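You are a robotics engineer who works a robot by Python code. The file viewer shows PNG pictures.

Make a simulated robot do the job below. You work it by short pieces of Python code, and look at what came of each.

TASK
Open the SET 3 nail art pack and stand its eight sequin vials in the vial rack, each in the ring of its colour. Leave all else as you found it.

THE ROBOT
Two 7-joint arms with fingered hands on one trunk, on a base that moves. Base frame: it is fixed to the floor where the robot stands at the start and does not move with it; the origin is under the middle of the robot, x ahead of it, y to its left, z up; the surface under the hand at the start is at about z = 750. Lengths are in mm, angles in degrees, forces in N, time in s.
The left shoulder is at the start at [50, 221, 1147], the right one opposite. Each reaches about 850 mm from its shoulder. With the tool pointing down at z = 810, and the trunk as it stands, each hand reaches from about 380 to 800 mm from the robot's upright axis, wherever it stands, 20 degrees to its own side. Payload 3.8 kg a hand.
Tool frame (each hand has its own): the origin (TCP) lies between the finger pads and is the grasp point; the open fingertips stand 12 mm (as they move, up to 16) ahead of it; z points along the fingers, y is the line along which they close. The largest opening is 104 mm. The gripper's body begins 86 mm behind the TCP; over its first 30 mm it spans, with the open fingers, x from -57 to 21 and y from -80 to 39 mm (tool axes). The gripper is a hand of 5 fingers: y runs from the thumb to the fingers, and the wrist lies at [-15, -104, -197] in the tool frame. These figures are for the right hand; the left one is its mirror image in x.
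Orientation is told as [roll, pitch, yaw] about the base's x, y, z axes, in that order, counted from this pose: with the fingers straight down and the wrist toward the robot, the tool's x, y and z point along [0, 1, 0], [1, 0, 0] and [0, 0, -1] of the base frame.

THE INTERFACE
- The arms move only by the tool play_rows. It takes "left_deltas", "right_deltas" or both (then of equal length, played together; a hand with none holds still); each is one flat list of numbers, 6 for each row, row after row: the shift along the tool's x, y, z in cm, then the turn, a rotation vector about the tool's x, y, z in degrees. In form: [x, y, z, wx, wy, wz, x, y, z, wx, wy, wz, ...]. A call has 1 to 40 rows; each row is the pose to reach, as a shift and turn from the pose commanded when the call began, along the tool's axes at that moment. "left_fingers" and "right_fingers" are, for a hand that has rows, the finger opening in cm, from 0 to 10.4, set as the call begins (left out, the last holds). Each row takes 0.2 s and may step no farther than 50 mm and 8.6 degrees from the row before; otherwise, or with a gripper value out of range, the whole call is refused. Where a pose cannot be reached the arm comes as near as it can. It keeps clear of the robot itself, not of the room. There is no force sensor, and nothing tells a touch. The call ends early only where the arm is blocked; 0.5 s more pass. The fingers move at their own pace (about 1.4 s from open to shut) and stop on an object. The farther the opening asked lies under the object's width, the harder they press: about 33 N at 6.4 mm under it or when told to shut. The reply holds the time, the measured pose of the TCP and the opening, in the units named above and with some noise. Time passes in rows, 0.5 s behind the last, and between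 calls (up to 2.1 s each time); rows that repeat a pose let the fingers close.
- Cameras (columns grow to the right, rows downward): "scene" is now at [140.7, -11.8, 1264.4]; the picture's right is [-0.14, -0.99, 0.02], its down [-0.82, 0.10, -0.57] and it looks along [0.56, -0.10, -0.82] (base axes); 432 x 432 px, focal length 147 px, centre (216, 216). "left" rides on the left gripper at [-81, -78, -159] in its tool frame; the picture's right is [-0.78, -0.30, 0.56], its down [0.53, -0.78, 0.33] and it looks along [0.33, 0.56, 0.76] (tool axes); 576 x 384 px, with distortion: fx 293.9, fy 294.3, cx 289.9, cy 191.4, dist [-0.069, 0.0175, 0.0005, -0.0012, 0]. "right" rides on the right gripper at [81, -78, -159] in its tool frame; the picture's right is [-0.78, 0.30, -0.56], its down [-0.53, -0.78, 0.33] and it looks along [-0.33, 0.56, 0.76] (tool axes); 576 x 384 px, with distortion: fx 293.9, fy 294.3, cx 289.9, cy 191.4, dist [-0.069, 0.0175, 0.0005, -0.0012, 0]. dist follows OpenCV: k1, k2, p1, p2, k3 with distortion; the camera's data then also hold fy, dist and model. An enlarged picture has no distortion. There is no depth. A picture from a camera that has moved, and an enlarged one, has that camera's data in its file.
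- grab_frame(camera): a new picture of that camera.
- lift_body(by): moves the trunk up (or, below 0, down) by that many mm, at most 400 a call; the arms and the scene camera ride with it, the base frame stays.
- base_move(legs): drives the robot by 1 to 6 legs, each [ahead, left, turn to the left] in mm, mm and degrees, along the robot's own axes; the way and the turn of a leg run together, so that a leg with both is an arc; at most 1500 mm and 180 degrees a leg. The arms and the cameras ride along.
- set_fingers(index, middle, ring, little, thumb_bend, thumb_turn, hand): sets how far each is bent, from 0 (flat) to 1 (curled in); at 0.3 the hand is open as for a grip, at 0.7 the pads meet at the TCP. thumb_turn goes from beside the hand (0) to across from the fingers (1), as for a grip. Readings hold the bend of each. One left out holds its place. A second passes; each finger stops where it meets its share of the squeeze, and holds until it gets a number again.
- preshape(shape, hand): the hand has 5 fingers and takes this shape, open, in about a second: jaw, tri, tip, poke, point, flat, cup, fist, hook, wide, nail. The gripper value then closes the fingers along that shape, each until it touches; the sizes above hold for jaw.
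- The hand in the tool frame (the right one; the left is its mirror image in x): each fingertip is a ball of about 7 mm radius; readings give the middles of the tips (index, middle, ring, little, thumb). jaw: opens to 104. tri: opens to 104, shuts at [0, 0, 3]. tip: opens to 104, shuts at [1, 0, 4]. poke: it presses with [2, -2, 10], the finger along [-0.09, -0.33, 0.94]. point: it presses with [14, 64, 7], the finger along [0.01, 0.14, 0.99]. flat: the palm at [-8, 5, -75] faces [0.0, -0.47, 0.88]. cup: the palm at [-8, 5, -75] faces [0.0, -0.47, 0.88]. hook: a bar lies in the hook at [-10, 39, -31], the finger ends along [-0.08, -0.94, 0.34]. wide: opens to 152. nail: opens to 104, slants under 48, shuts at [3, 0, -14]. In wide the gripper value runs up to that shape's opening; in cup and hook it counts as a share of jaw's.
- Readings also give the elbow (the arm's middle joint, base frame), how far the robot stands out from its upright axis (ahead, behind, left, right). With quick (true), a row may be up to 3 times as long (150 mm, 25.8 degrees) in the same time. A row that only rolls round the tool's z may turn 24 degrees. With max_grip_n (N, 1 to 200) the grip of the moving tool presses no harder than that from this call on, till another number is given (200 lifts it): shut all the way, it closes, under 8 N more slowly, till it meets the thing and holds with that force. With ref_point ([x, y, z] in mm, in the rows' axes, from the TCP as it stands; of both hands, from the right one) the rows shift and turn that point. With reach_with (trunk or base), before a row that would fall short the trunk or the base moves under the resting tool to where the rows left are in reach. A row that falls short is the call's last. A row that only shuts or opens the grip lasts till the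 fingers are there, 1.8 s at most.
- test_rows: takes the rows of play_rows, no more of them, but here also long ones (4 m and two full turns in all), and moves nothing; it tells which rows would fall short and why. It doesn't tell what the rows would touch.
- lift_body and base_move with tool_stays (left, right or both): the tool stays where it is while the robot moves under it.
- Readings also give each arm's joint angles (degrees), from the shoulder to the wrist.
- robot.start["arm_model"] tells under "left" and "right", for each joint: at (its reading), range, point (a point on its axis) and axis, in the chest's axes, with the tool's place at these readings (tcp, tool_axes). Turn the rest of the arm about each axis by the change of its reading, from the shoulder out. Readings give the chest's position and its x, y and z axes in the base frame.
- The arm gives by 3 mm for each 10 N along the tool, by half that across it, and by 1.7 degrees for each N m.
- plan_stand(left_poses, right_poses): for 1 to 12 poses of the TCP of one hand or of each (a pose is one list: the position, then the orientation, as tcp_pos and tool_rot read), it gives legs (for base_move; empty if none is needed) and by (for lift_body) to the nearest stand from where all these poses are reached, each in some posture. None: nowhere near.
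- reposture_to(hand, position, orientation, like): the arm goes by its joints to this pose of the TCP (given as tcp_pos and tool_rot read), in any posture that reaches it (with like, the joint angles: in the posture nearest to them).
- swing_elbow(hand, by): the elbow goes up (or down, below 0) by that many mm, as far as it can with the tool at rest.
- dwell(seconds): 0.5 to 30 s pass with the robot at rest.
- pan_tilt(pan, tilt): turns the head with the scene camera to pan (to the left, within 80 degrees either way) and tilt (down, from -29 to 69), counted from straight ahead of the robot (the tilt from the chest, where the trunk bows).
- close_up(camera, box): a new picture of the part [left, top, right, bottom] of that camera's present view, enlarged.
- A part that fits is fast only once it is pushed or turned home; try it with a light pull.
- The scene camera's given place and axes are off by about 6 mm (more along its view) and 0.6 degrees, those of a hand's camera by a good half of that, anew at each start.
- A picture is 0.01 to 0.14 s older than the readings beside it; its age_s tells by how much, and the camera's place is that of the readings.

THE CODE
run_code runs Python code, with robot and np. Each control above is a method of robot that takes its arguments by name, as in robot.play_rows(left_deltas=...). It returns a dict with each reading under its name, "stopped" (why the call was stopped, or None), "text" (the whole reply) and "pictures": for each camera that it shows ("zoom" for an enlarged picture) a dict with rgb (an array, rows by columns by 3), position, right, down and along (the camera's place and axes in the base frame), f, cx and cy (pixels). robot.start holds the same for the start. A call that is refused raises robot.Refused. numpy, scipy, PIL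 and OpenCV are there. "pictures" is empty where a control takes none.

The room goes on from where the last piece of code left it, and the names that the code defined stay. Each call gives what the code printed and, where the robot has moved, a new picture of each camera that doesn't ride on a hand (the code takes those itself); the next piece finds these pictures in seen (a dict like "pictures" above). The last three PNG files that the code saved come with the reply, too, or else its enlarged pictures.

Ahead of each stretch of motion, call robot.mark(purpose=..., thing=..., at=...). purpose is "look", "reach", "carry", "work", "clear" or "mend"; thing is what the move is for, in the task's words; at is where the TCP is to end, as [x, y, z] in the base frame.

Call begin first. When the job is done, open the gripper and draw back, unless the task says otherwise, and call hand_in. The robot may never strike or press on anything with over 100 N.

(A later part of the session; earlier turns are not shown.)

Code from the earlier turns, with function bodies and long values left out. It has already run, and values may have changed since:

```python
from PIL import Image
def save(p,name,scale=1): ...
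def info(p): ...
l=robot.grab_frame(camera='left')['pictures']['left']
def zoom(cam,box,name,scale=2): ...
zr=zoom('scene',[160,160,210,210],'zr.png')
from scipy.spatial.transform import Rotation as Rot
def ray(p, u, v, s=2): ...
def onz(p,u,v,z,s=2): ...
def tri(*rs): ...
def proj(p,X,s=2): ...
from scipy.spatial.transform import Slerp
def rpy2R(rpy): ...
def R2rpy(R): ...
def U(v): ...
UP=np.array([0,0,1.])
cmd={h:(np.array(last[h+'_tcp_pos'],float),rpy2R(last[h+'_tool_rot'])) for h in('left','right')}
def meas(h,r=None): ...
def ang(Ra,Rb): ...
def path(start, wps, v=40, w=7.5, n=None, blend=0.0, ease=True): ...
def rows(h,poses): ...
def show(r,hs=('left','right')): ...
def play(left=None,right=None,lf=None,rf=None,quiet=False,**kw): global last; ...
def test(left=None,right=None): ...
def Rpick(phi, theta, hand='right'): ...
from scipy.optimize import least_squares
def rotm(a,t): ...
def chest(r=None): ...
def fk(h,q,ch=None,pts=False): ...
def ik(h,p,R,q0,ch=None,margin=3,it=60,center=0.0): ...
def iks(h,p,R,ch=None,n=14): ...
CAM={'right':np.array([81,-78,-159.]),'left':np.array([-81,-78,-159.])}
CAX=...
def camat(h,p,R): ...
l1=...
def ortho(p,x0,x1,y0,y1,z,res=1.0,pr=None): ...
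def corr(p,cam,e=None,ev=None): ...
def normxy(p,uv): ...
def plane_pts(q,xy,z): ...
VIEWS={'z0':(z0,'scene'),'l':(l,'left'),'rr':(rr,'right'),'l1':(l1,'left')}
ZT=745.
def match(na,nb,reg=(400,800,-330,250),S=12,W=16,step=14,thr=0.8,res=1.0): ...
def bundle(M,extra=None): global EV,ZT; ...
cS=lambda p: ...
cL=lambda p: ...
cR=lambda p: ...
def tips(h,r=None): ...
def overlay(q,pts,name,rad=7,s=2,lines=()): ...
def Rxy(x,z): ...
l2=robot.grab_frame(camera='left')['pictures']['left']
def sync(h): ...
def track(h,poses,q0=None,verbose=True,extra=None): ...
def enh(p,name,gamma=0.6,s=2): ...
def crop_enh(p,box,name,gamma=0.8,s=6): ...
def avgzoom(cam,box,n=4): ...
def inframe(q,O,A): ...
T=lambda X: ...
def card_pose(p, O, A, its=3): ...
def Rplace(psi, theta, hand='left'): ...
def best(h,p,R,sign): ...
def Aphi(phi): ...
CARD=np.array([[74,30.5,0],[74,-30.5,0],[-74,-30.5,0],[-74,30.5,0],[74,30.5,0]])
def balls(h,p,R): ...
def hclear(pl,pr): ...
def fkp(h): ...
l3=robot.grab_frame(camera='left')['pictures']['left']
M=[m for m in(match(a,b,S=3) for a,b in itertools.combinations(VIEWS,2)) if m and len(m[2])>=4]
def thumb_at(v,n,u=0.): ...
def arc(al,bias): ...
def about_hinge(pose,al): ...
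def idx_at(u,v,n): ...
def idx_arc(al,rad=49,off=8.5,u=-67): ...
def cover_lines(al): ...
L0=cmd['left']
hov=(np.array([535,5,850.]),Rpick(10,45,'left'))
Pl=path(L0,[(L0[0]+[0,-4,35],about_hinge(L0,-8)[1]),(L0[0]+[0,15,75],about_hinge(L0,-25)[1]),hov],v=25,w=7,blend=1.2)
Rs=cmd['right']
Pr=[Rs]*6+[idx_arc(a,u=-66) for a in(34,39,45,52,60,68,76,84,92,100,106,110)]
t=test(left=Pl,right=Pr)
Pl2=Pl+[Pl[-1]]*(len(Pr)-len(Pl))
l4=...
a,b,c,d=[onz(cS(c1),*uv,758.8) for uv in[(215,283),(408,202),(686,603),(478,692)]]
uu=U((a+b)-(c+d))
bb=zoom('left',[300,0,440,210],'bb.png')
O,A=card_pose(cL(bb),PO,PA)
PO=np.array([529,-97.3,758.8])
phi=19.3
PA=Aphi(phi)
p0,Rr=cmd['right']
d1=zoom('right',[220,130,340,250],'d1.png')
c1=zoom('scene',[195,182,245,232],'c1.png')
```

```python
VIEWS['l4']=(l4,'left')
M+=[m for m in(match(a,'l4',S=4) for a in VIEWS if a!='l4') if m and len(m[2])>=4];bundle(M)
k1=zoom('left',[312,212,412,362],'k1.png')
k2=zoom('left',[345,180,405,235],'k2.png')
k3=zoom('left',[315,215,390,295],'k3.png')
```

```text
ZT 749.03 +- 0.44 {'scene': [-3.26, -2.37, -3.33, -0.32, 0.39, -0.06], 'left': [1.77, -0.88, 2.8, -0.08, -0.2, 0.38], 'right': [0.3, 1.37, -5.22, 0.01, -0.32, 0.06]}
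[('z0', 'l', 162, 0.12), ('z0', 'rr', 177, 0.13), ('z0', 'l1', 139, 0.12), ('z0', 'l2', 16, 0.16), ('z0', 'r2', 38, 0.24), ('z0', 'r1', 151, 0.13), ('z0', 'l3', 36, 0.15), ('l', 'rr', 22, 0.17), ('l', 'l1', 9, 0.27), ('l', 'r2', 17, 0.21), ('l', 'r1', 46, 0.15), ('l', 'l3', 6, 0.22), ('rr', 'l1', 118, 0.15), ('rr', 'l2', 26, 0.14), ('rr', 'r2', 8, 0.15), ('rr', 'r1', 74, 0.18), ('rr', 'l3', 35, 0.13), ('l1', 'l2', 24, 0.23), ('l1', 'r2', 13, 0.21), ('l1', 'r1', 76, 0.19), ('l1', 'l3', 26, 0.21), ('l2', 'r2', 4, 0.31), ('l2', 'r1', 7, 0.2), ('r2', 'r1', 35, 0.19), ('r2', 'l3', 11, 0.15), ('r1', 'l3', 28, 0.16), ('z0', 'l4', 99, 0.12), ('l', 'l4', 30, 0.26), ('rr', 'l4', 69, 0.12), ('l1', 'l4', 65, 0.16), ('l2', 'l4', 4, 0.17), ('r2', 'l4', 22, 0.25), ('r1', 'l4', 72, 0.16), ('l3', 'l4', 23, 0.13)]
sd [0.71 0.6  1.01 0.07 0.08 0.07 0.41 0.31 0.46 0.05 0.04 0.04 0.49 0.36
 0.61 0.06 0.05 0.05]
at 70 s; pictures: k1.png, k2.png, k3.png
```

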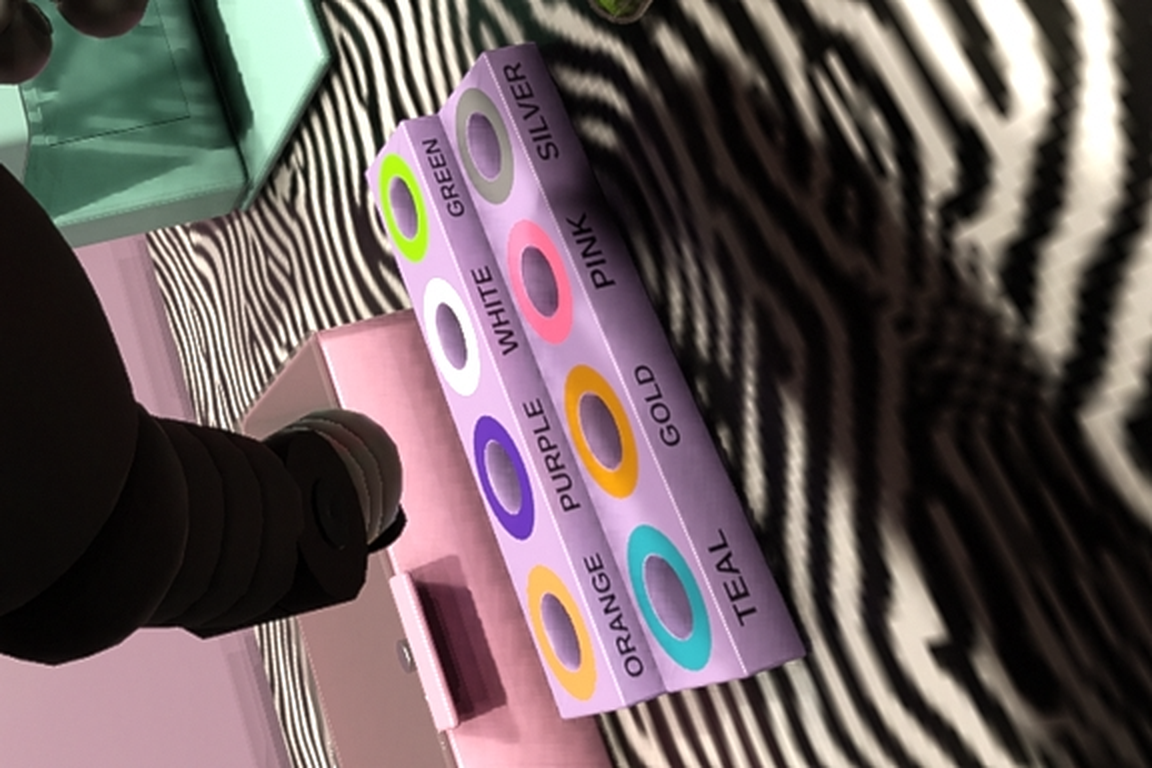

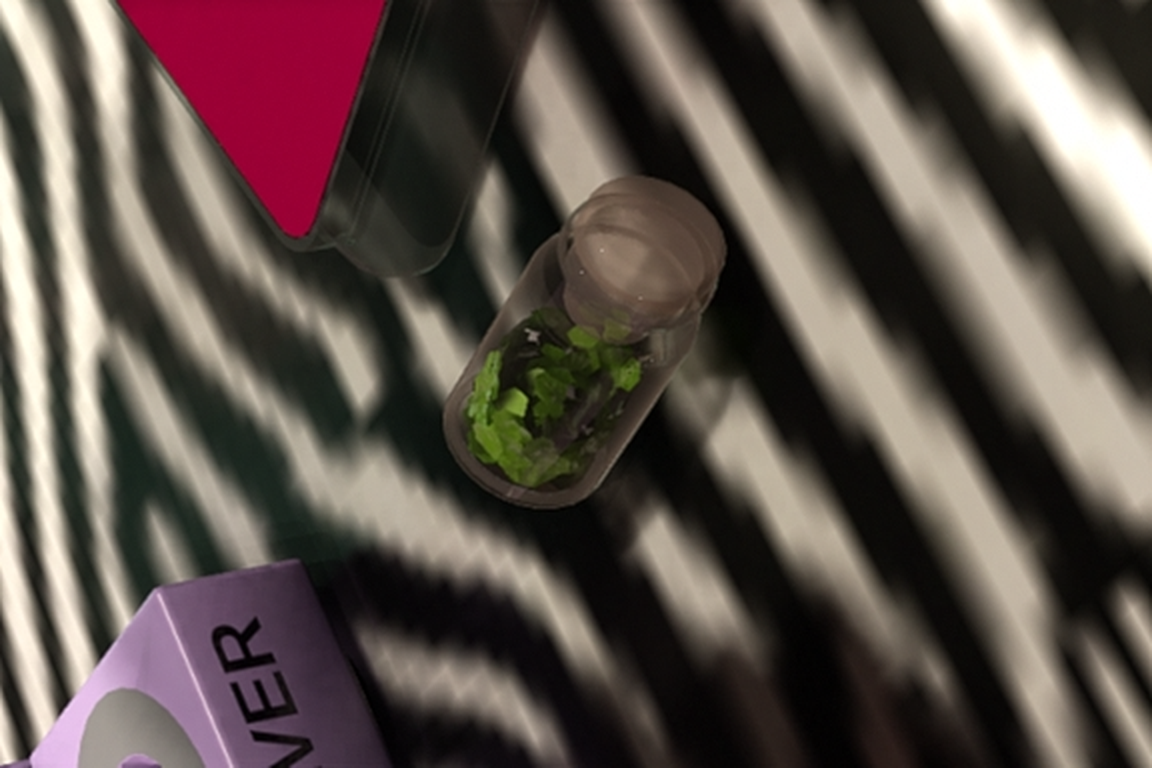

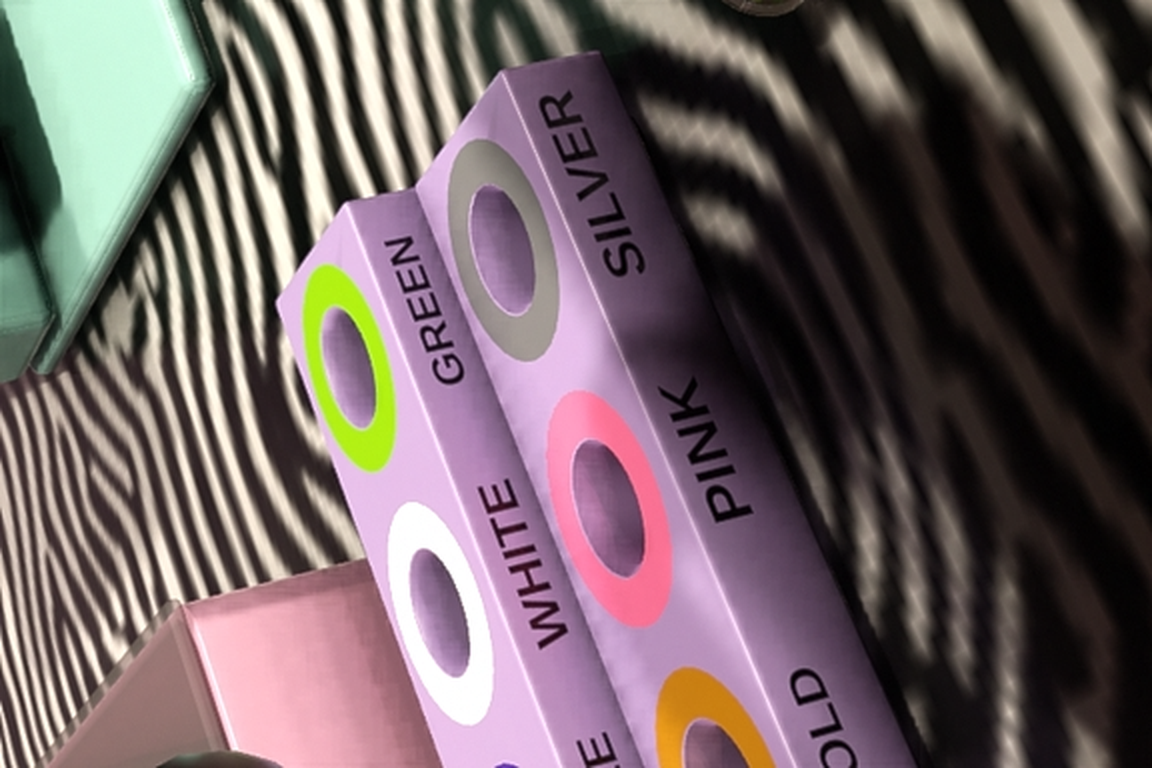

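```python
names=['orange','purple','white','green','teal','gold','pink','silver']
px_k1=dict(orange=(560,631),purple=(504,476),white=(451,336),green=(403,206),teal=(668,596),gold=(600,430),pink=(540,281),silver=(484,145))
px_zr=dict(orange=(348,469),purple=(459,454),white=(568,440),green=(677,425),teal=(364,575),gold=(476,559),pink=(587,543),silver=(697,527))
px_l=dict(orange=(828,313),purple=(876,277),white=(926,241),green=(977,202),teal=(868,359),gold=(918,323),pink=(970,286),silver=(1024,247))
HOLE={}
for n in names:
    X,e=tri(ray(cL(k1),*px_k1[n]),ray(cS(zr),*px_zr[n]),ray(corr(l,'left',None,EV['l']),*px_l[n]));HOLE[n]=X;print(n,X,e)
def rackm(x): 
    A=Aphi(x[2]);return np.array([np.array([x[0],x[1],0])+A@[(0.5-i//4)*x[4],(1.5-i%4)*x[3],x[5] if i<4 else x[6]] for i in range(8)])
s=least_squares(lambda x:(rackm(x)-np.array([HOLE[n] for n in names])).ravel(),[640,28,5,30,31,775,765]);RK=s.x;print(RK.round(2),abs(s.fun).max())
HOLE=dict(zip(names,rackm(RK)))
print('hole dia',np.linalg.norm(onz(cL(k3),594,440,RK[6])-onz(cL(k3),624,577,RK[6])),np.linalg.norm(onz(cL(k3),573,490,RK[6])-onz(cL(k3),644,530,RK[6])),'ring',np.linalg.norm(onz(cL(k3),580,391,RK[6])-onz(cL(k3),640,627,RK[6])))
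print('corners',[onz(cL(k1),*uv).round(1) for uv in[(805,657,ZT),(745,676,RK[6]),(536,44,ZT),(486,53,RK[6]),(624,708,RK[5]),(562,717,RK[5]),(666,692,RK[6])]])
print('box top front corner',tri(ray(cL(k1),316,333),ray(cS(zr),605,270)))
o=[ortho(q,535,600,-60,10,ZT+5.5,0.1)[0] for q in(cL(k2),cS(c1))];Image.fromarray(np.hstack(o)).save('o.png')
```

```text
orange [654.8  74.6 773.6] [0.8, 0.7, 0.1]
purple [657.5  44.9 773.1] [0.9, 0.6, 0.3]
white [659.1  15.4 773.7] [0.9, 0.8, 0.2]
green [662.  -14.5 773.3] [0.8, 0.8, 0.0]
teal [624.2  72.  764.5] [0.9, 0.5, 0.5]
gold [626.9  42.4 764.4] [0.8, 0.6, 0.5]
pink [629.4  12.7 764.1] [0.9, 0.6, 0.4]
silver [632.  -17.1 764. ] [0.9, 0.7, 0.2]
[643.24  28.8    4.76  29.79  30.34 773.42 764.25] 0.4893906070100229
hole dia 14.326995719364643 14.24752578409489 ring 24.59994784312975
corners [array([614.1,  87.6, 749. ]), array([608.8,  86.3, 764.2]), array([623.2, -32.9, 749. ]), array([617. , -31.2, 764.2]), array([638.9,  89. , 773.4]), array([668.4,  91. , 773.4]), array([639. ,  88.9, 764.2])]
box top front corner (array([713.6,   0.8, 784.8]), [0.7, 0.7])
at 70 s; pictures: o.png
```

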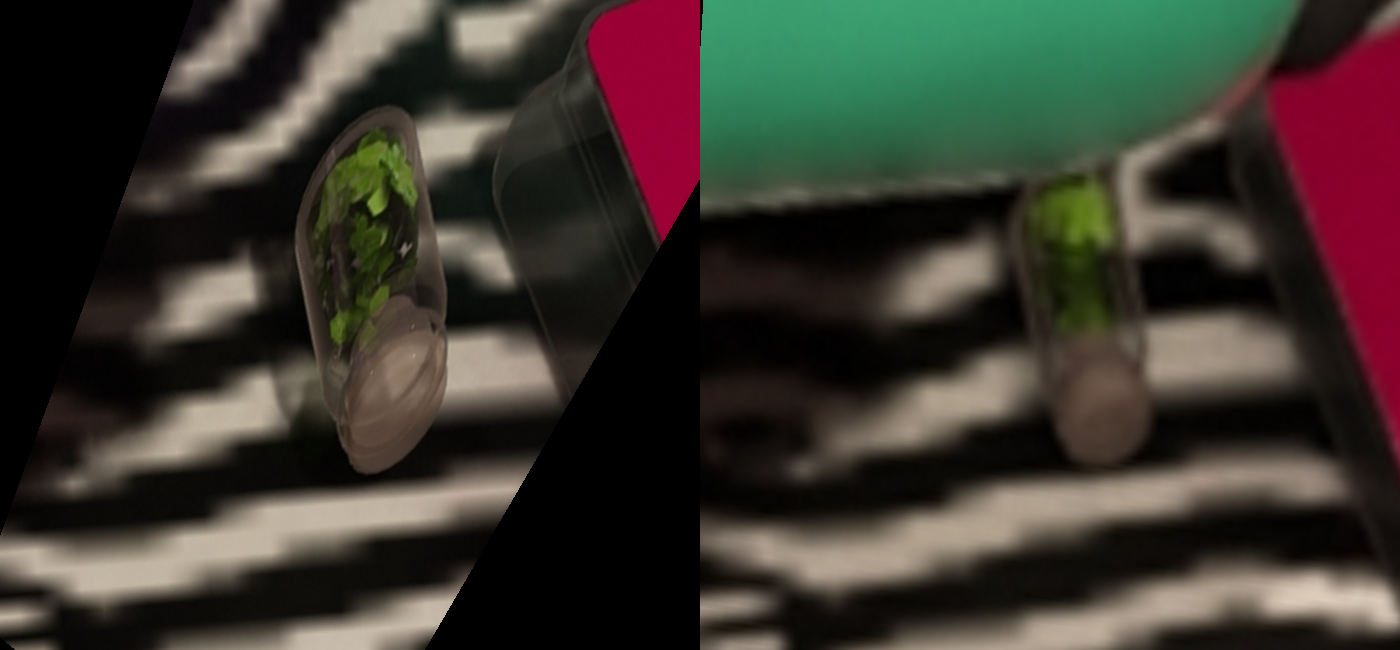

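```python
def vial_lines(B,a,L=26.,r=5.5,rc=4.9):
    a=U(a);e1=U(np.cross(a,[0.3,0.2,1.]));e2=np.cross(a,e1);t=np.linspace(0,2*np.pi,33)[:,None];c=np.cos(t)*e1+np.sin(t)*e2
    return [B+r*c,B+a*(L-9)+r*c,B+a*L+rc*c,np.array([B,B+a*L])]
Bq=onz(cL(k2),524,431,ZT+5.5);Tq=onz(cL(k2),648,243,ZT+5.5);print(Bq,Tq,np.linalg.norm(Bq-Tq),np.degrees(np.arctan2(*(Bq-Tq)[[1,0]])))
overlay(cL(k2),[Tq],'k2.png',rad=0.1,lines=vial_lines(Bq,Tq-Bq,np.linalg.norm(Bq-Tq)))
g=zoom('scene',[198,194,216,212],'g.png');overlay(cS(g),[Tq],'g.png',rad=0.1,lines=vial_lines(Bq,Tq-Bq,np.linalg.norm(Bq-Tq)))
```

```text
[580.31346202 -25.82634819 754.52643621] [559.77902116 -29.45931481 754.52643621] 20.85333805354681 10.032985695014359
at 70 s; pictures: k2.png, g.png
```

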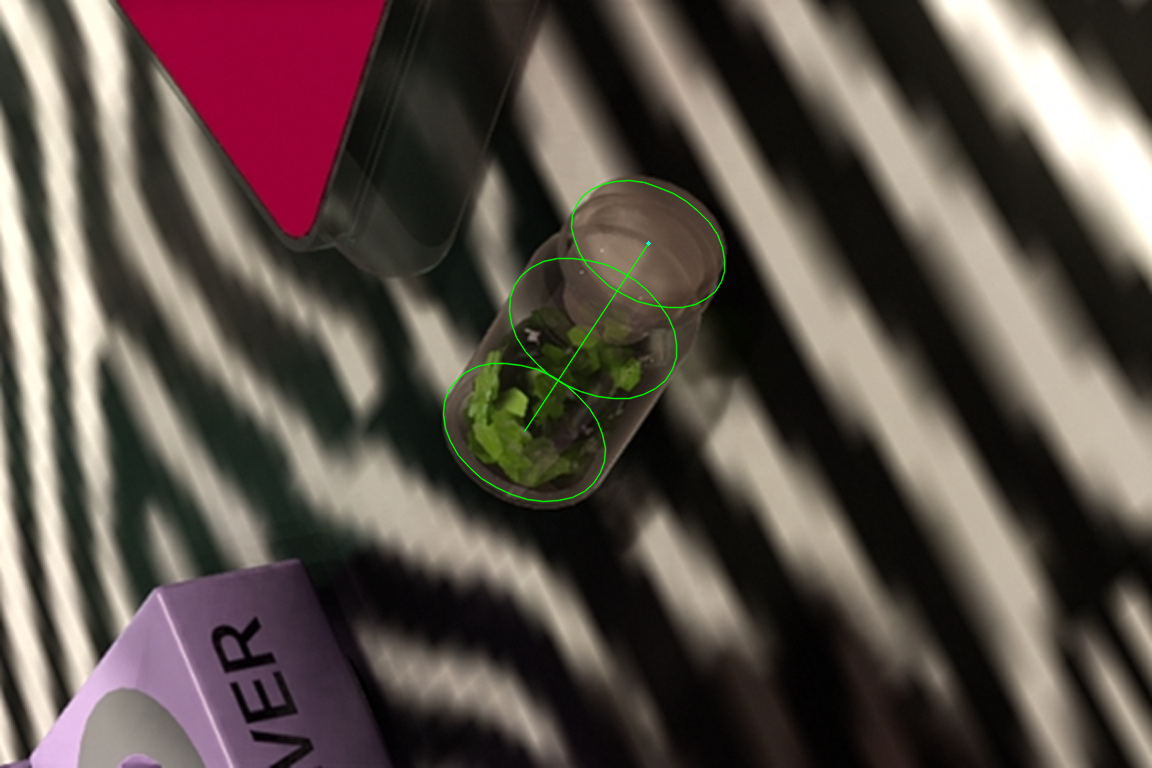

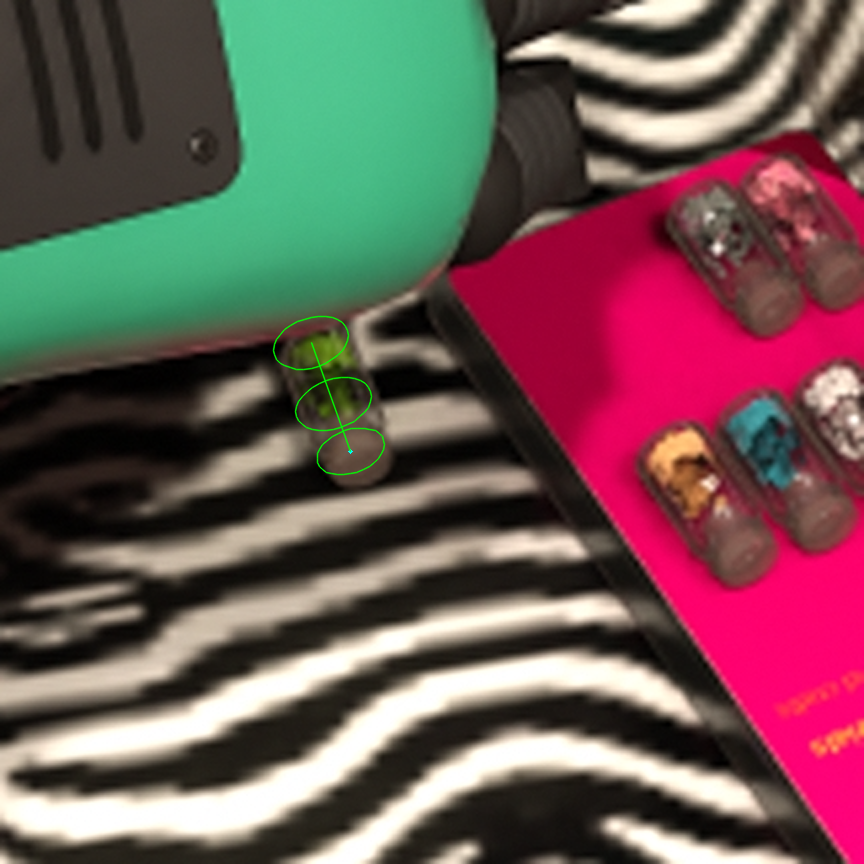

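```python
robot.mark(purpose='reach',thing='green sequin vial',at=[560,-29,762])
last=robot.preshape(shape='tip',hand='left');print(last['left_fingertips'])
TH0=38
for phi_ in(0,10,20):
    print('pick',phi_,best('left',[560,-29,762],Rpick(phi_,TH0,'left'),-1),best('left',[520,-90,772],Rpick(phi_,TH0,'left'),-1))
for psi in(-90,-75,-60,-45,-30):
    print('place',psi,best('left',HOLE['green']+[0,0,15],Rplace(psi,TH0),-1),best('left',HOLE['teal']+[0,0,15],Rplace(psi,TH0),-1))
```

```text
[[-0.2, 57.0, 2.3], [10.3, -4.1, -43.4], [25.3, -7.1, -50.3], [37.0, -8.5, -56.2], [0.8, -59.0, 2.0]]
pick 0 (50, [63, 32, -90, 94, 6, -25, -4], [265, 351, 997], [414, 75, 895]) (47, [56, 25, -85, 97, 3, -35, -7], [259, 317, 966], [374, 14, 905])
pick 10 (49, [53, 28, -79, 95, -1, -37, -3], [246, 333, 961], [398, 48, 895]) (42, [48, 19, -77, 96, -5, -46, -6], [237, 292, 934], [358, -13, 905])
pick 20 (45, [45, 22, -71, 93, -9, -47, -2], [228, 305, 931], [387, 19, 895]) (36, [41, 13, -71, 94, -15, -55, -4], [216, 260, 910], [347, -42, 905])
place -90 (38, [54, 15, -49, 62, 50, -39, 41], [269, 275, 962], [558, 119, 935]) (53, [46, 30, -47, 77, 57, -39, 38], [226, 352, 953], [520, 205, 925])
place -75 (45, [64, 22, -75, 71, 30, -36, 92], [288, 305, 999], [527, 87, 935]) (58, [60, 39, -75, 86, 31, -33, 93], [248, 384, 1005], [489, 174, 925])
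place -60 (30, [43, 7, -43, 73, 0, -53, 89], [237, 239, 923], [505, 49, 935]) (54, [47, 32, -59, 90, 11, -50, 104], [226, 357, 956], [467, 135, 925])
place -45 (25, [44, 2, -44, 71, -14, -63, 107], [237, 212, 923], [494, 6, 935]) (32, [28, 9, -31, 90, -14, -62, 95], [173, 255, 884], [456, 92, 925])
place -30 (18, [46, -5, -46, 63, -23, -73, 121], [245, 177, 935], [494, -38, 935]) (26, [30, 3, -33, 85, -27, -72, 109], [180, 223, 886], [457, 48, 925])
at 71 s; pictures: scene
```

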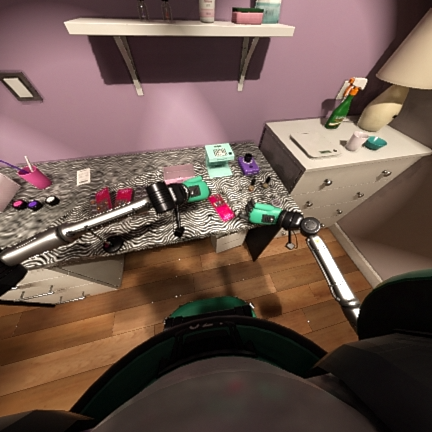

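```python
PIN=np.array([0,0,5.5])
def pick_pose(X,phi_,th=TH0,dz=0.,h='left'):
    R=Rpick(phi_,th,h);return (np.array(X,float)+[0,0,dz]-R@PIN,R)
Xg=np.array([564.4,-28.6,ZT+8.3])
sync('left')
P=path(cmd['left'],[pick_pose(Xg,10,dz=20)],v=28,w=7);print(len(P),hclear(P[-1],meas('right')))
r=play(left=P+[P[-1]],lf=20);print(r['left_fingertips'])
pL,RL=meas('left')
k2=zoom('left',[260,195,356,290],'k2.png');overlay(cL(k2),tips('left')[[0,4]],'k2.png',lines=vial_lines(np.array([581.8,-25.6,ZT+5.6]),[-0.985,-0.174,0],24))
l5=robot.grab_frame(camera='left')['pictures']['left'];save(l5,'l5.png',2)
uv=proj(cR(robot.grab_frame(camera='right')['pictures']['right']),pL,1)[0];print(uv)
d1=zoom('right',[uv[0]-48,uv[1]-40,uv[0]+48,uv[1]+40],'d1.png');overlay(cR(d1),tips('left'),'d1.png')
```

```text
5 (59, 10, 1)
t 73.0 stopped None
left [557.7, -27.3, 779.7] [52.0, 0.2, -80.2] gap 18.6 q [52.7, 29.0, -76.9, 98.1, 2.7, -39.3, -7.6] err [-2.4  2.1 -1. ] 0.3
[[-1.0, 14.8, 3.8], [8.6, -3.3, -47.3], [25.3, -6.6, -54.5], [36.2, -8.3, -61.6], [-0.5, -18.4, 2.9]]
[279.50769523 139.09791934]
at 73 s; pictures: scene, k2.png, l5.png, d1.png
```

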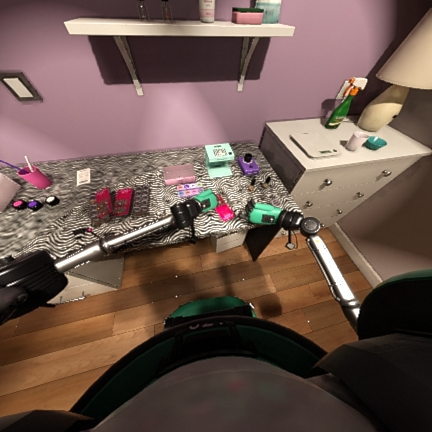

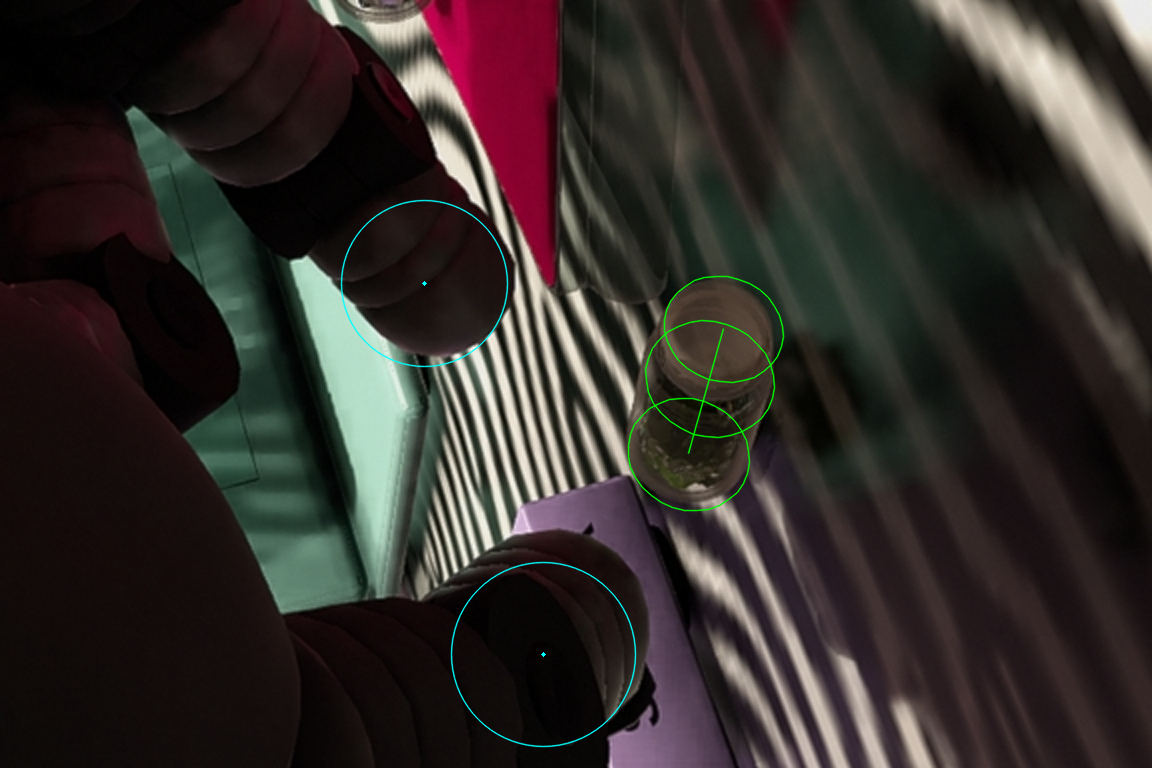

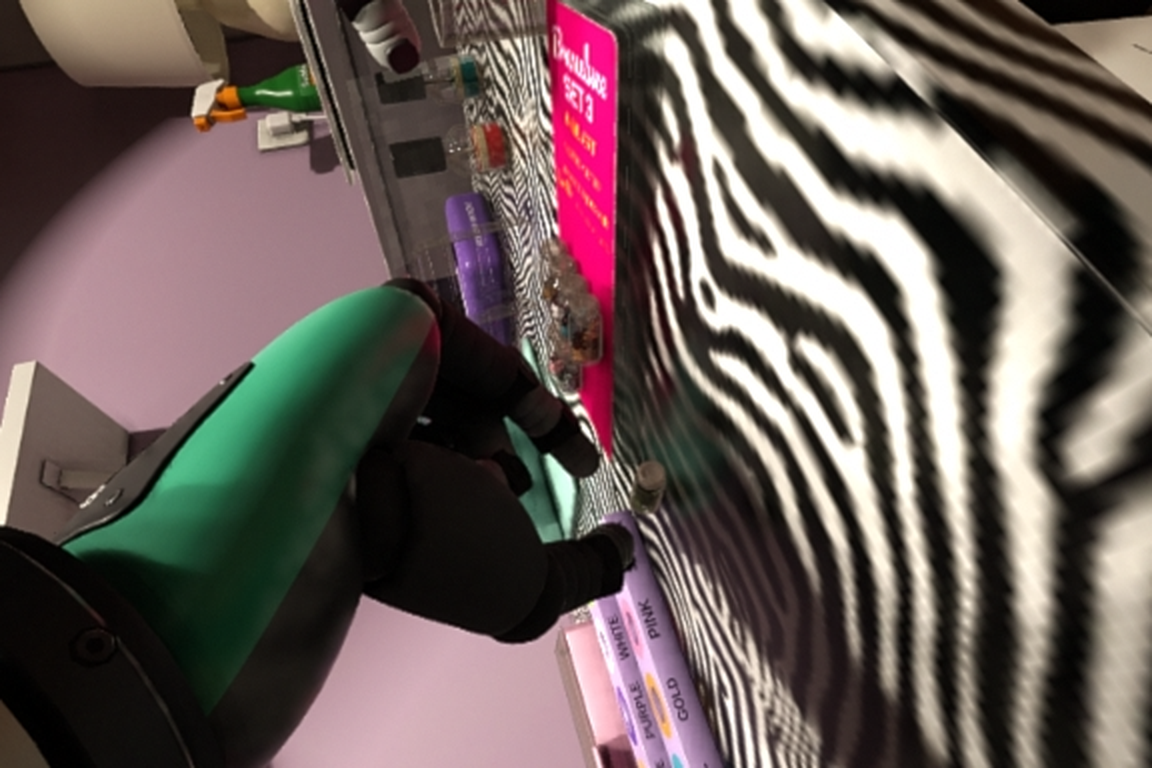

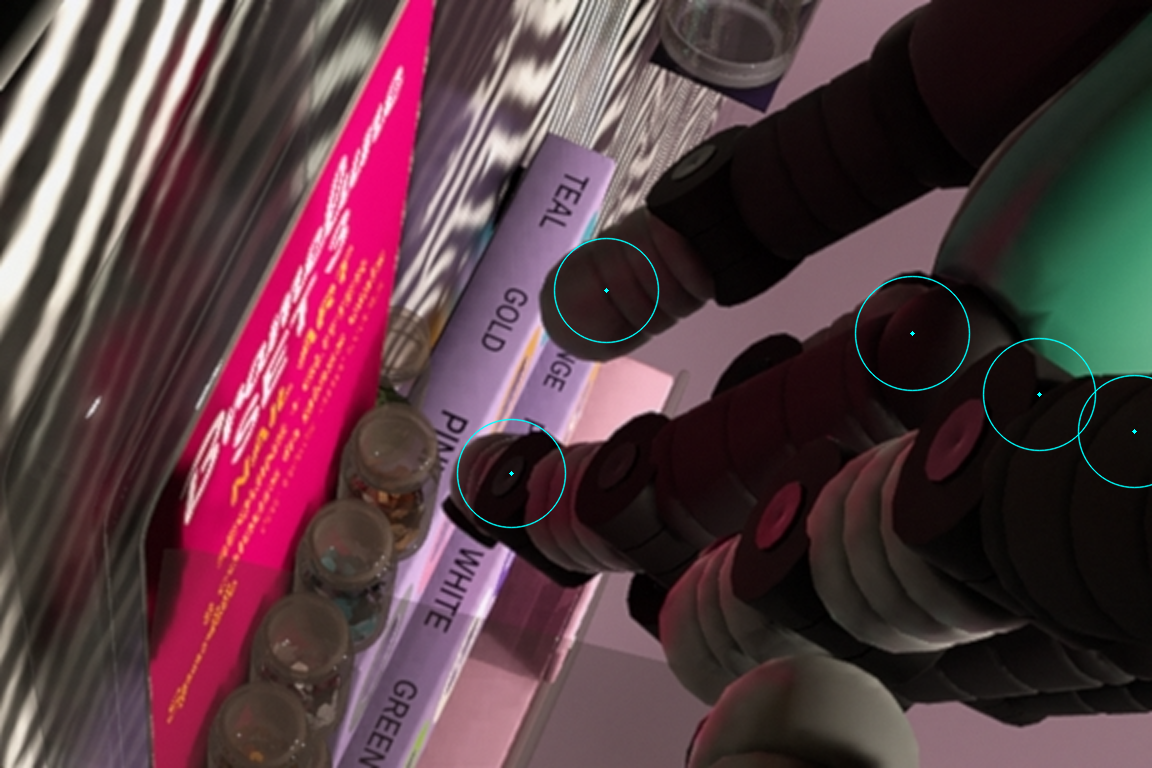

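```python
for i in range(4):
    g=robot.grab_frame(camera='left');print({k:v for k,v in g.items() if k in('clock','left_tcp_pos','left_tool_rot')},g['pictures']['left']['position'],g['pictures']['left']['age_s'])
print(list(g.keys()));print(fkp('left'),cmd['left'][0].round(1))
t=robot.test_rows(left_deltas=[0,0,0,0,0,0]);print(t['text'],[k for k in t])
print(tips('left').round(1))
```

```text
{} [373.1  18.6 813.3] 0.034
{} [373.1  18.6 813.3] 0.034
{} [373.1  18.6 813.3] 0.034
{} [373.1  18.6 813.3] 0.034
['stopped', 'text', 'taken', 'pictures']
[556.6 -26.9 780.4] [560.1 -29.4 780.7]
every row is in reach
left fingertips at the last pose, as now bent (base frame): [[565.0, -42.0, 779.0], [527.0, -31.0, 818.0], [531.0, -26.0, 835.0], [532.0, -25.0, 848.0], [559.0, -10.0, 780.0]] ['stopped', 'text', 'every row is in reach', 'left fingertips at the last pose, as now bent (base frame)', 'pictures']
[[562.6 -41.5 776.5]
 [525.6 -29.6 815.6]
 [529.6 -25.6 833.2]
 [530.5 -23.8 846.2]
 [556.5  -8.8 777.6]]
at 73 s; pictures: scene
```

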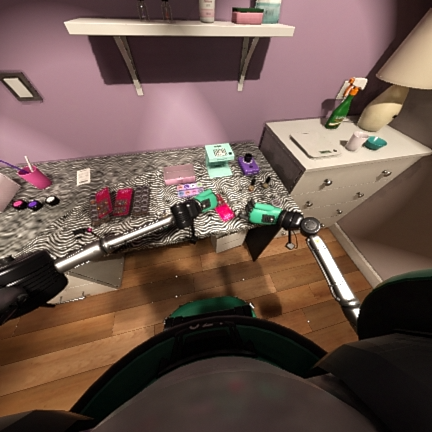

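```python
def campose(p,h):
    A=np.stack([p['right'],p['down'],p['along']],1).astype(float);R=A@np.linalg.inv(CAX[h].T);Uu,_,Vt=np.linalg.svd(R);R=Uu@Vt
    return np.array(p['position'])-R@CAM[h],R
for nm,pic,rd in[('start',l,(570.7,175.4,918.1)),('l1',l1,(500.9,-26.6,833.7)),('l2',l2,(501.5,-67.8,789.4)),('l3',l3,(538.6,-77.9,796.5)),('l4',l4,(535.5,3.2,849.8)),('l5',l5,last['left_tcp_pos'])]:
    p,R=campose(pic,'left');print(nm,p.round(1),(R.T@(np.array(rd)-p)).round(1),R2rpy(R).round(2))
print({k:v.round(2).tolist() for k,v in EV.items()})
```

```text
start [568.8 174.4 915.5] [ 1.   1.9 -2.6] [-0.05  0.07  0.08]
l1 [499.3 -26.3 832.9] [1.7 0.1 0.4] [ 38.06  -0.21 -97.83]
l2 [500.4 -69.  788.7] [ 0.8 -1.4 -0.7] [-1.700e-01 -6.000e-02 -1.018e+02]
l3 [537.9 -78.1 794.5] [ 0.7 -0.1 -2. ] [ -0.2    0.21 -85.58]
l4 [535.2   3.1 850. ] [ 0.  -0.   0.4] [ 44.83  -0.15 -79.76]
l5 [558.9 -28.4 778.6] [ 0.2 -1.3 -1.4] [ 51.89   0.21 -80.21]
{'z0': [-0.03, -0.02, -0.01, -0.01, 0.01, -0.0], 'l': [0.04, -0.16, 0.33, 0.02, -0.03, -0.05], 'rr': [-0.26, -0.01, -0.47, -0.02, -0.09, 0.05], 'l1': [-0.5, 0.45, 0.32, -0.07, 0.01, 0.02], 'l2': [-0.07, 0.58, -0.48, -0.02, 0.01, 0.03], 'r2': [-0.2, -0.35, 0.12, 0.06, 0.03, 0.09], 'r1': [0.48, 0.41, 0.29, -0.04, 0.04, -0.14], 'l3': [0.4, -0.54, 0.03, -0.0, -0.03, -0.01], 'l4': [0.17, -0.36, -0.17, 0.07, 0.02, 0.05]}
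at 73 s; pictures: none, as the robot has not moved
```

```python
def vsync(h):
    pic=robot.grab_frame(camera=h)['pictures'][h];p,R=campose(pic,h)
    p=p+R@np.array([0.6 if h=='left' else -0.6,-0.1,-0.7]);pm,Rm_=meas(h)
    R=Slerp([0,1],Rot.from_matrix([R,Rm_]))(0.3).as_matrix()
    cmd[h]=(0.8*p+0.2*pm,R);return cmd[h]
PIN=np.array([-0.5,-0.5,4.5])
vsync('left');Xg[2]=ZT+7.8
G=pick_pose(Xg,10)
r=play(left=[pick_pose(Xg,10,dz=11),pick_pose(Xg,10,dz=3),G])
k2=zoom('left',[260,205,340,285],'k2.png');enh(k2,'k2a.png',0.55)
r=play(left=[G],lf=0,max_grip_n=5);print(r['left_fingertips'],r['left_bend'])
k2=zoom('left',[260,205,340,285],'k2.png');enh(k2,'k2.png',0.55)
```

```text
t 74.1 stopped None
left [562.4, -29.5, 761.2] [52.0, 0.0, -79.8] gap 17.8 q [50.8, 27.4, -76.5, 94.4, -0.2, -36.8, -6.4] err [1.1 0.2 1.2] 0.2
t 76.0 stopped None
left [562.5, -29.4, 761.4] [52.1, 0.0, -79.9] gap 4.3 q [50.8, 27.4, -76.4, 94.4, -0.2, -36.8, -6.4] err [1.2 0.3 1.4] 0.1
[[-1.2, 10.0, 4.5], [8.0, -3.4, -52.1], [25.3, -6.8, -58.7], [35.9, -7.1, -64.9], [-0.7, -12.2, 2.8]] [0.66, 0.96, 0.98, 0.99, 0.67, 1.0]
at 76 s; pictures: scene, k2a.png, k2.png
```

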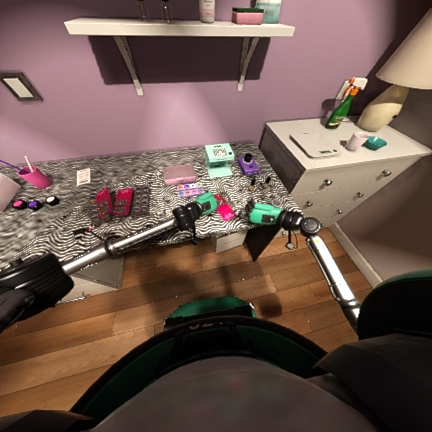

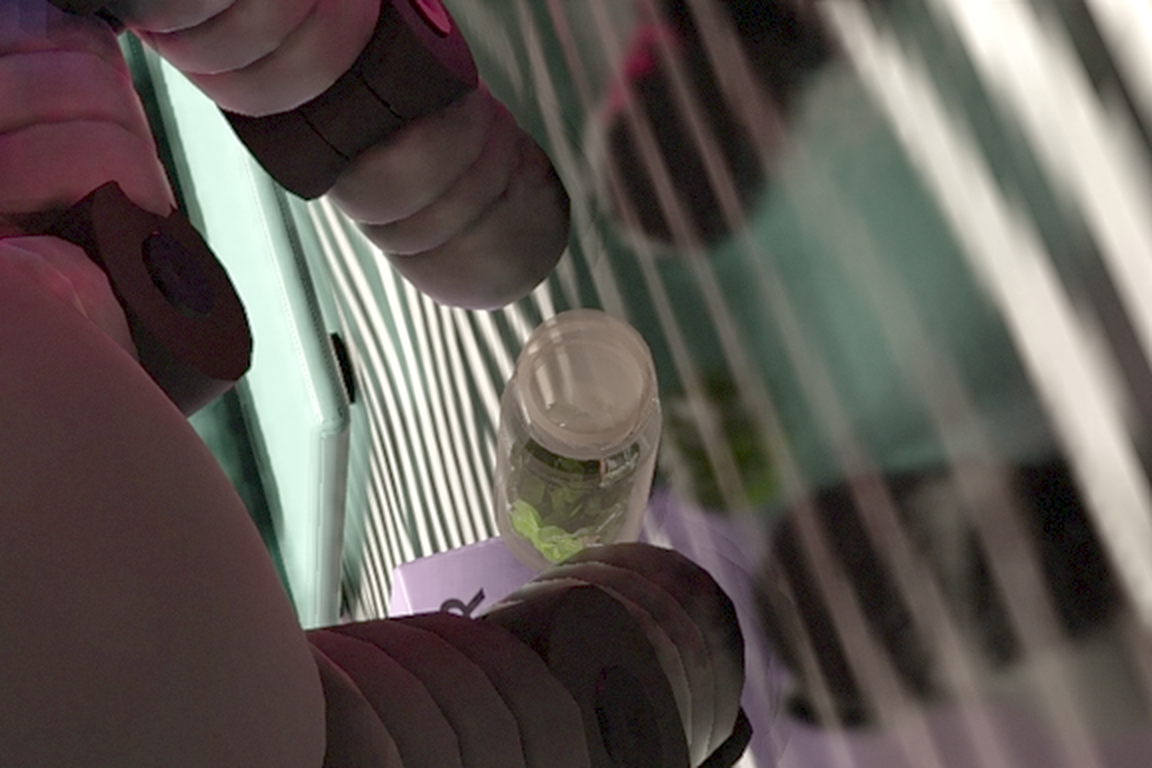

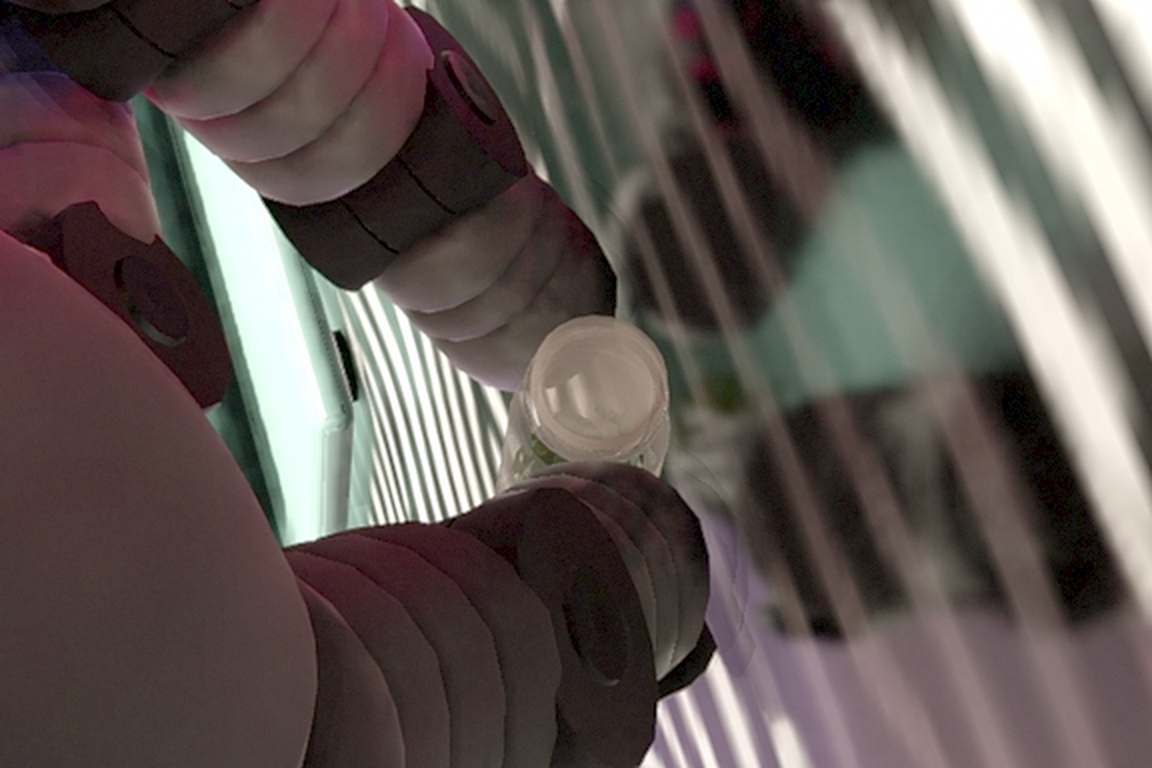

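```python
robot.mark(purpose='carry',thing='green sequin vial',at=(HOLE['green']+[0,0,12]).round().tolist())
r=play(left=[(G[0]+[0,0,d],G[1]) for d in(5,13,24,34)]);print(r['left_fingertips'])
k2=zoom('left',[260,205,340,285],'k2.png');enh(k2,'k2.png',0.55)
pL,RL=vsync('left')
uv=proj(cR(robot.grab_frame(camera='right')['pictures']['right']),pL,1)[0]
d1=zoom('right',[uv[0]-48,uv[1]-32,uv[0]+48,uv[1]+32],'d1.png');enh(d1,'d1.png',0.55)
```

```text
t 77.2 stopped None
left [562.7, -30.5, 795.4] [52.0, -0.1, -79.9] gap 4.3 q [55.1, 29.2, -77.2, 99.4, 4.7, -40.9, -7.3] err [ 1.4 -0.8  1.4] 0.1
[[-1.2, 10.0, 4.5], [8.0, -2.8, -53.4], [24.8, -6.1, -61.1], [37.1, -7.4, -65.7], [-0.3, -11.6, 2.7]]
at 77 s; pictures: scene, k2.png, d1.png
```

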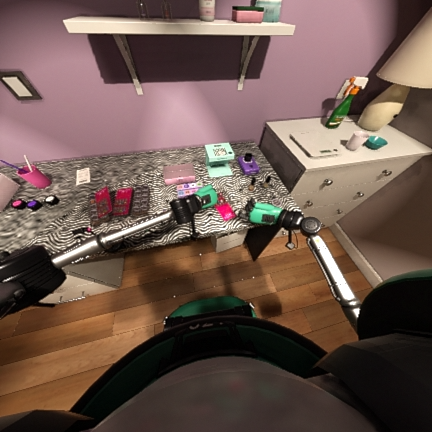

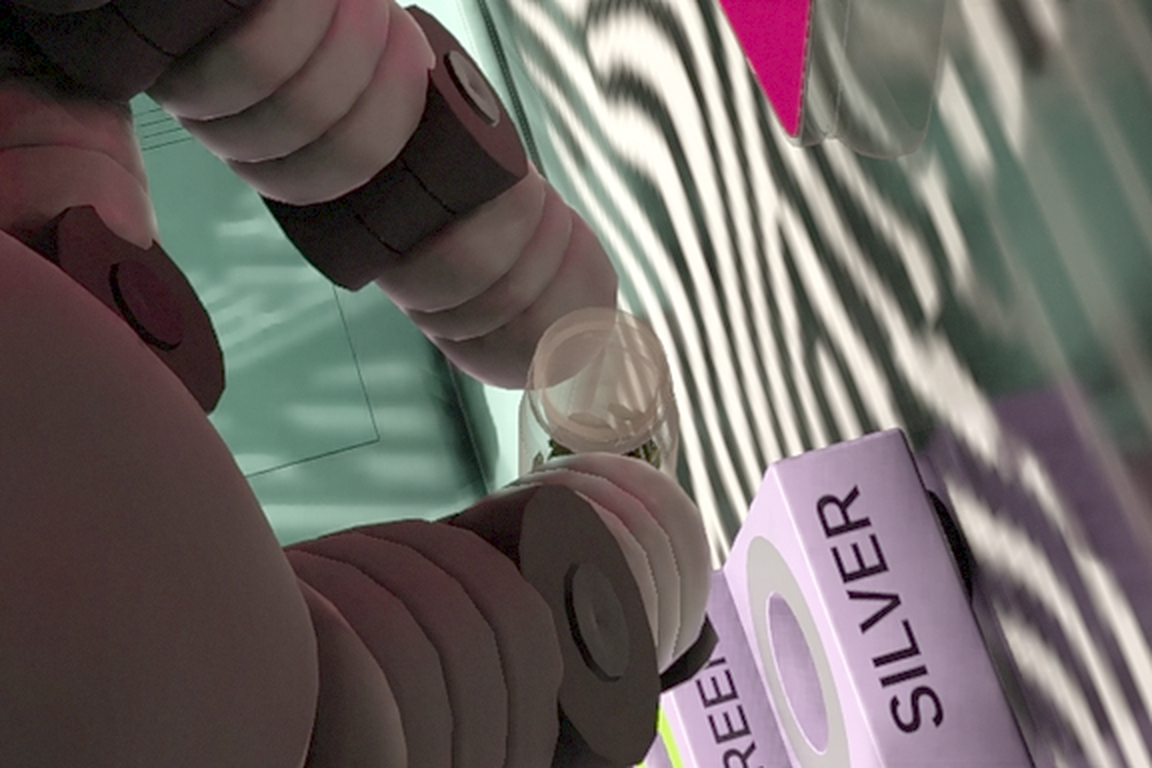

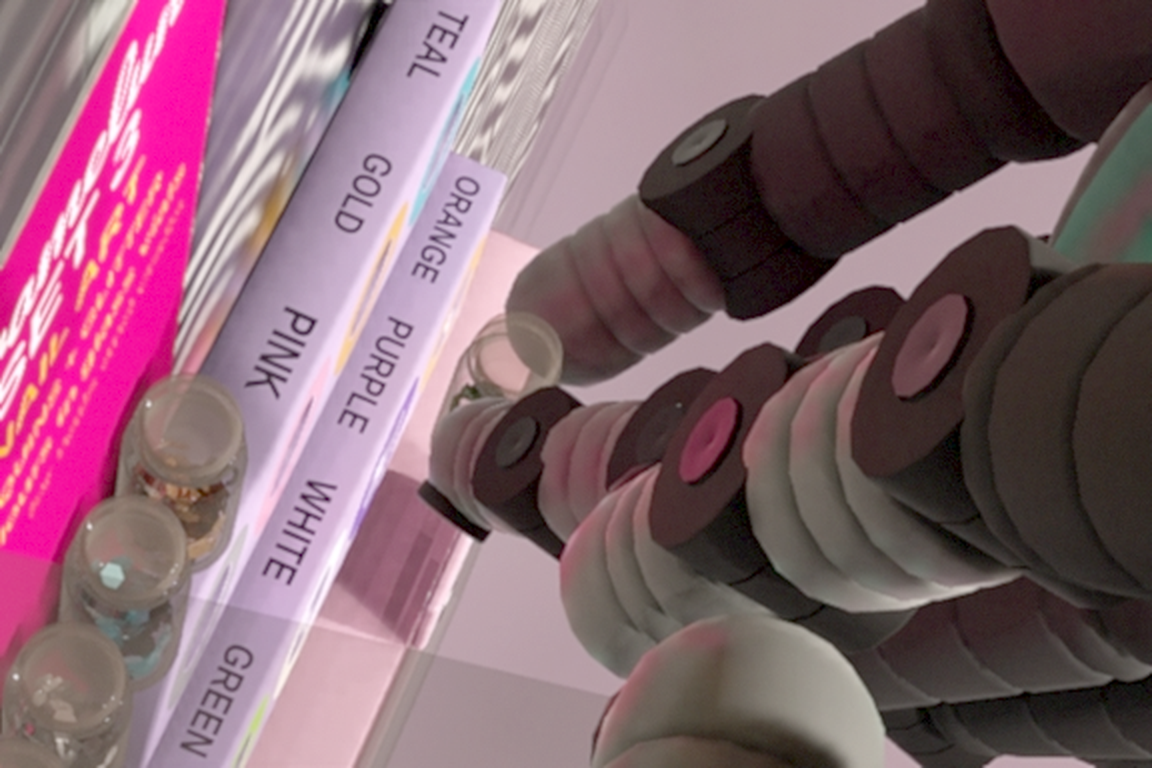

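```python
HT=[((0,12,4),8),((0,24,-8),10),((0,40,-28),11),((0,-13,3),9),((0,-27,-12),11),((0,-42,-38),13),((3,-45,-65),22),((-9,12,-32),10),((-10,36,-35),12),((-26,10,-38),10),((-27,32,-40),12),((-39,6,-46),9),((-43,24,-48),11),((5,22,-78),20),((-20,22,-80),20),((-42,15,-80),18),((0,-10,-100),25),((-35,-10,-100),25),((-15,-45,-125),40),((-15,-71,-153),42),((-15,-104,-197),50),((85,-85,-168),30),((45,-80,-160),18)]
HB=HT
def place_pose(H,psi,dz,Bt,at):
    # Bt, at: the vial's bottom and axis in the tool frame; bottom ends dz over the hole's top
    R=Rplace(psi,TH0);a=R@at;v=np.cross(a,UP);R=Rot.from_rotvec(U(v)*np.arcsin(np.linalg.norm(v))).as_matrix()@R if np.linalg.norm(v)>1e-6 else R
    return (np.array(H)+[0,0,dz]-R@Bt,R)
at0=np.array([-np.sin(np.radians(TH0)),0,-np.cos(np.radians(TH0))])
Bt0=PIN-17*at0+np.array([-np.cos(np.radians(TH0)),0,np.sin(np.radians(TH0))])*1.8
def lowest(h,P): return [int((lambda b:(b[0][:,2]-b[1]).min())(balls(h,*x))) for x in P]
def cover_clear(h,P,al):
    c=cover_lines(al);g=np.array([c[0]+(c[3]-c[0])*s+(c[1]-c[0])*t for s in np.linspace(0,1,12) for t in np.linspace(0,1,6)])
    return [int((lambda b:(np.linalg.norm(b[0][:,None]-g[None],axis=2)-b[1][:,None]).min())(balls(h,*x))) for x in P]
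E=place_pose(HOLE['green'],-65,12,Bt0,at0)
mid=((cmd['left'][0]+E[0])/2+[0,0,28],Slerp([0,1],Rot.from_matrix([cmd['left'][1],E[1]]))(0.5).as_matrix())
P=path(cmd['left'],[mid,E],v=35,w=7.6,blend=3);print(len(P),lowest('left',P),cover_clear('left',P,81),[hclear(x,meas('right'))[0] for x in P])
t=test(left=P)
if 'every row is in reach' in t['text']:
    r=play(left=P);print(r['left_fingertips'])
    pL,RL=vsync('left')
    k2=zoom('left',[255,205,351,290],'k2.png');enh(k2,'k2.png',0.7)
    uv=proj(cR(robot.grab_frame(camera='right')['pictures']['right']),pL-[0,0,12],1)[0]
    d1=zoom('right',[uv[0]-36,uv[1]-24,uv[0]+36,uv[1]+24],'d1.png');enh(d1,'d1.png',0.7)
    uv=proj(cS(seen['scene']),pL-[0,0,12],1)[0]
    c1=zoom('scene',[uv[0]-14,uv[1]-14,uv[0]+14,uv[1]+14],'c1.png');enh(c1,'c1.png',0.7)
```

```text
19 [785, 788, 790, 793, 796, 799, 802, 804, 805, 806, 806, 805, 803, 801, 799, 797, 796, 794, 794] [26, 25, 26, 29, 33, 39, 46, 51, 57, 63, 67, 68, 69, 69, 69, 69, 69, 71, 71] [83, 89, 98, 109, 113, 106, 101, 100, 100, 102, 106, 112, 121, 132, 144, 158, 172, 185, 191]
every row is in reach
left fingertips at the last pose, as now bent (base frame): [[671.0, -9.0, 803.0], [641.0, 24.0, 844.0], [631.0, 40.0, 839.0], [625.0, 51.0, 836.0], [651.0, -17.0, 805.0]]
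t 81.3 stopped None
left [662.7, -10.3, 804.7] [-38.0, -0.4, 24.9] gap 4.6 q [44.0, 10.3, -41.7, 77.2, 7.6, -52.3, 81.5] err [ 2.3 -0.5 -1. ] 0.4
[[-0.6, 8.0, 5.6], [8.0, -2.8, -53.4], [24.8, -6.1, -61.1], [35.9, -7.3, -66.7], [0.1, -12.7, 3.6]]
at 81 s; pictures: scene, k2.png, d1.png, c1.png
```

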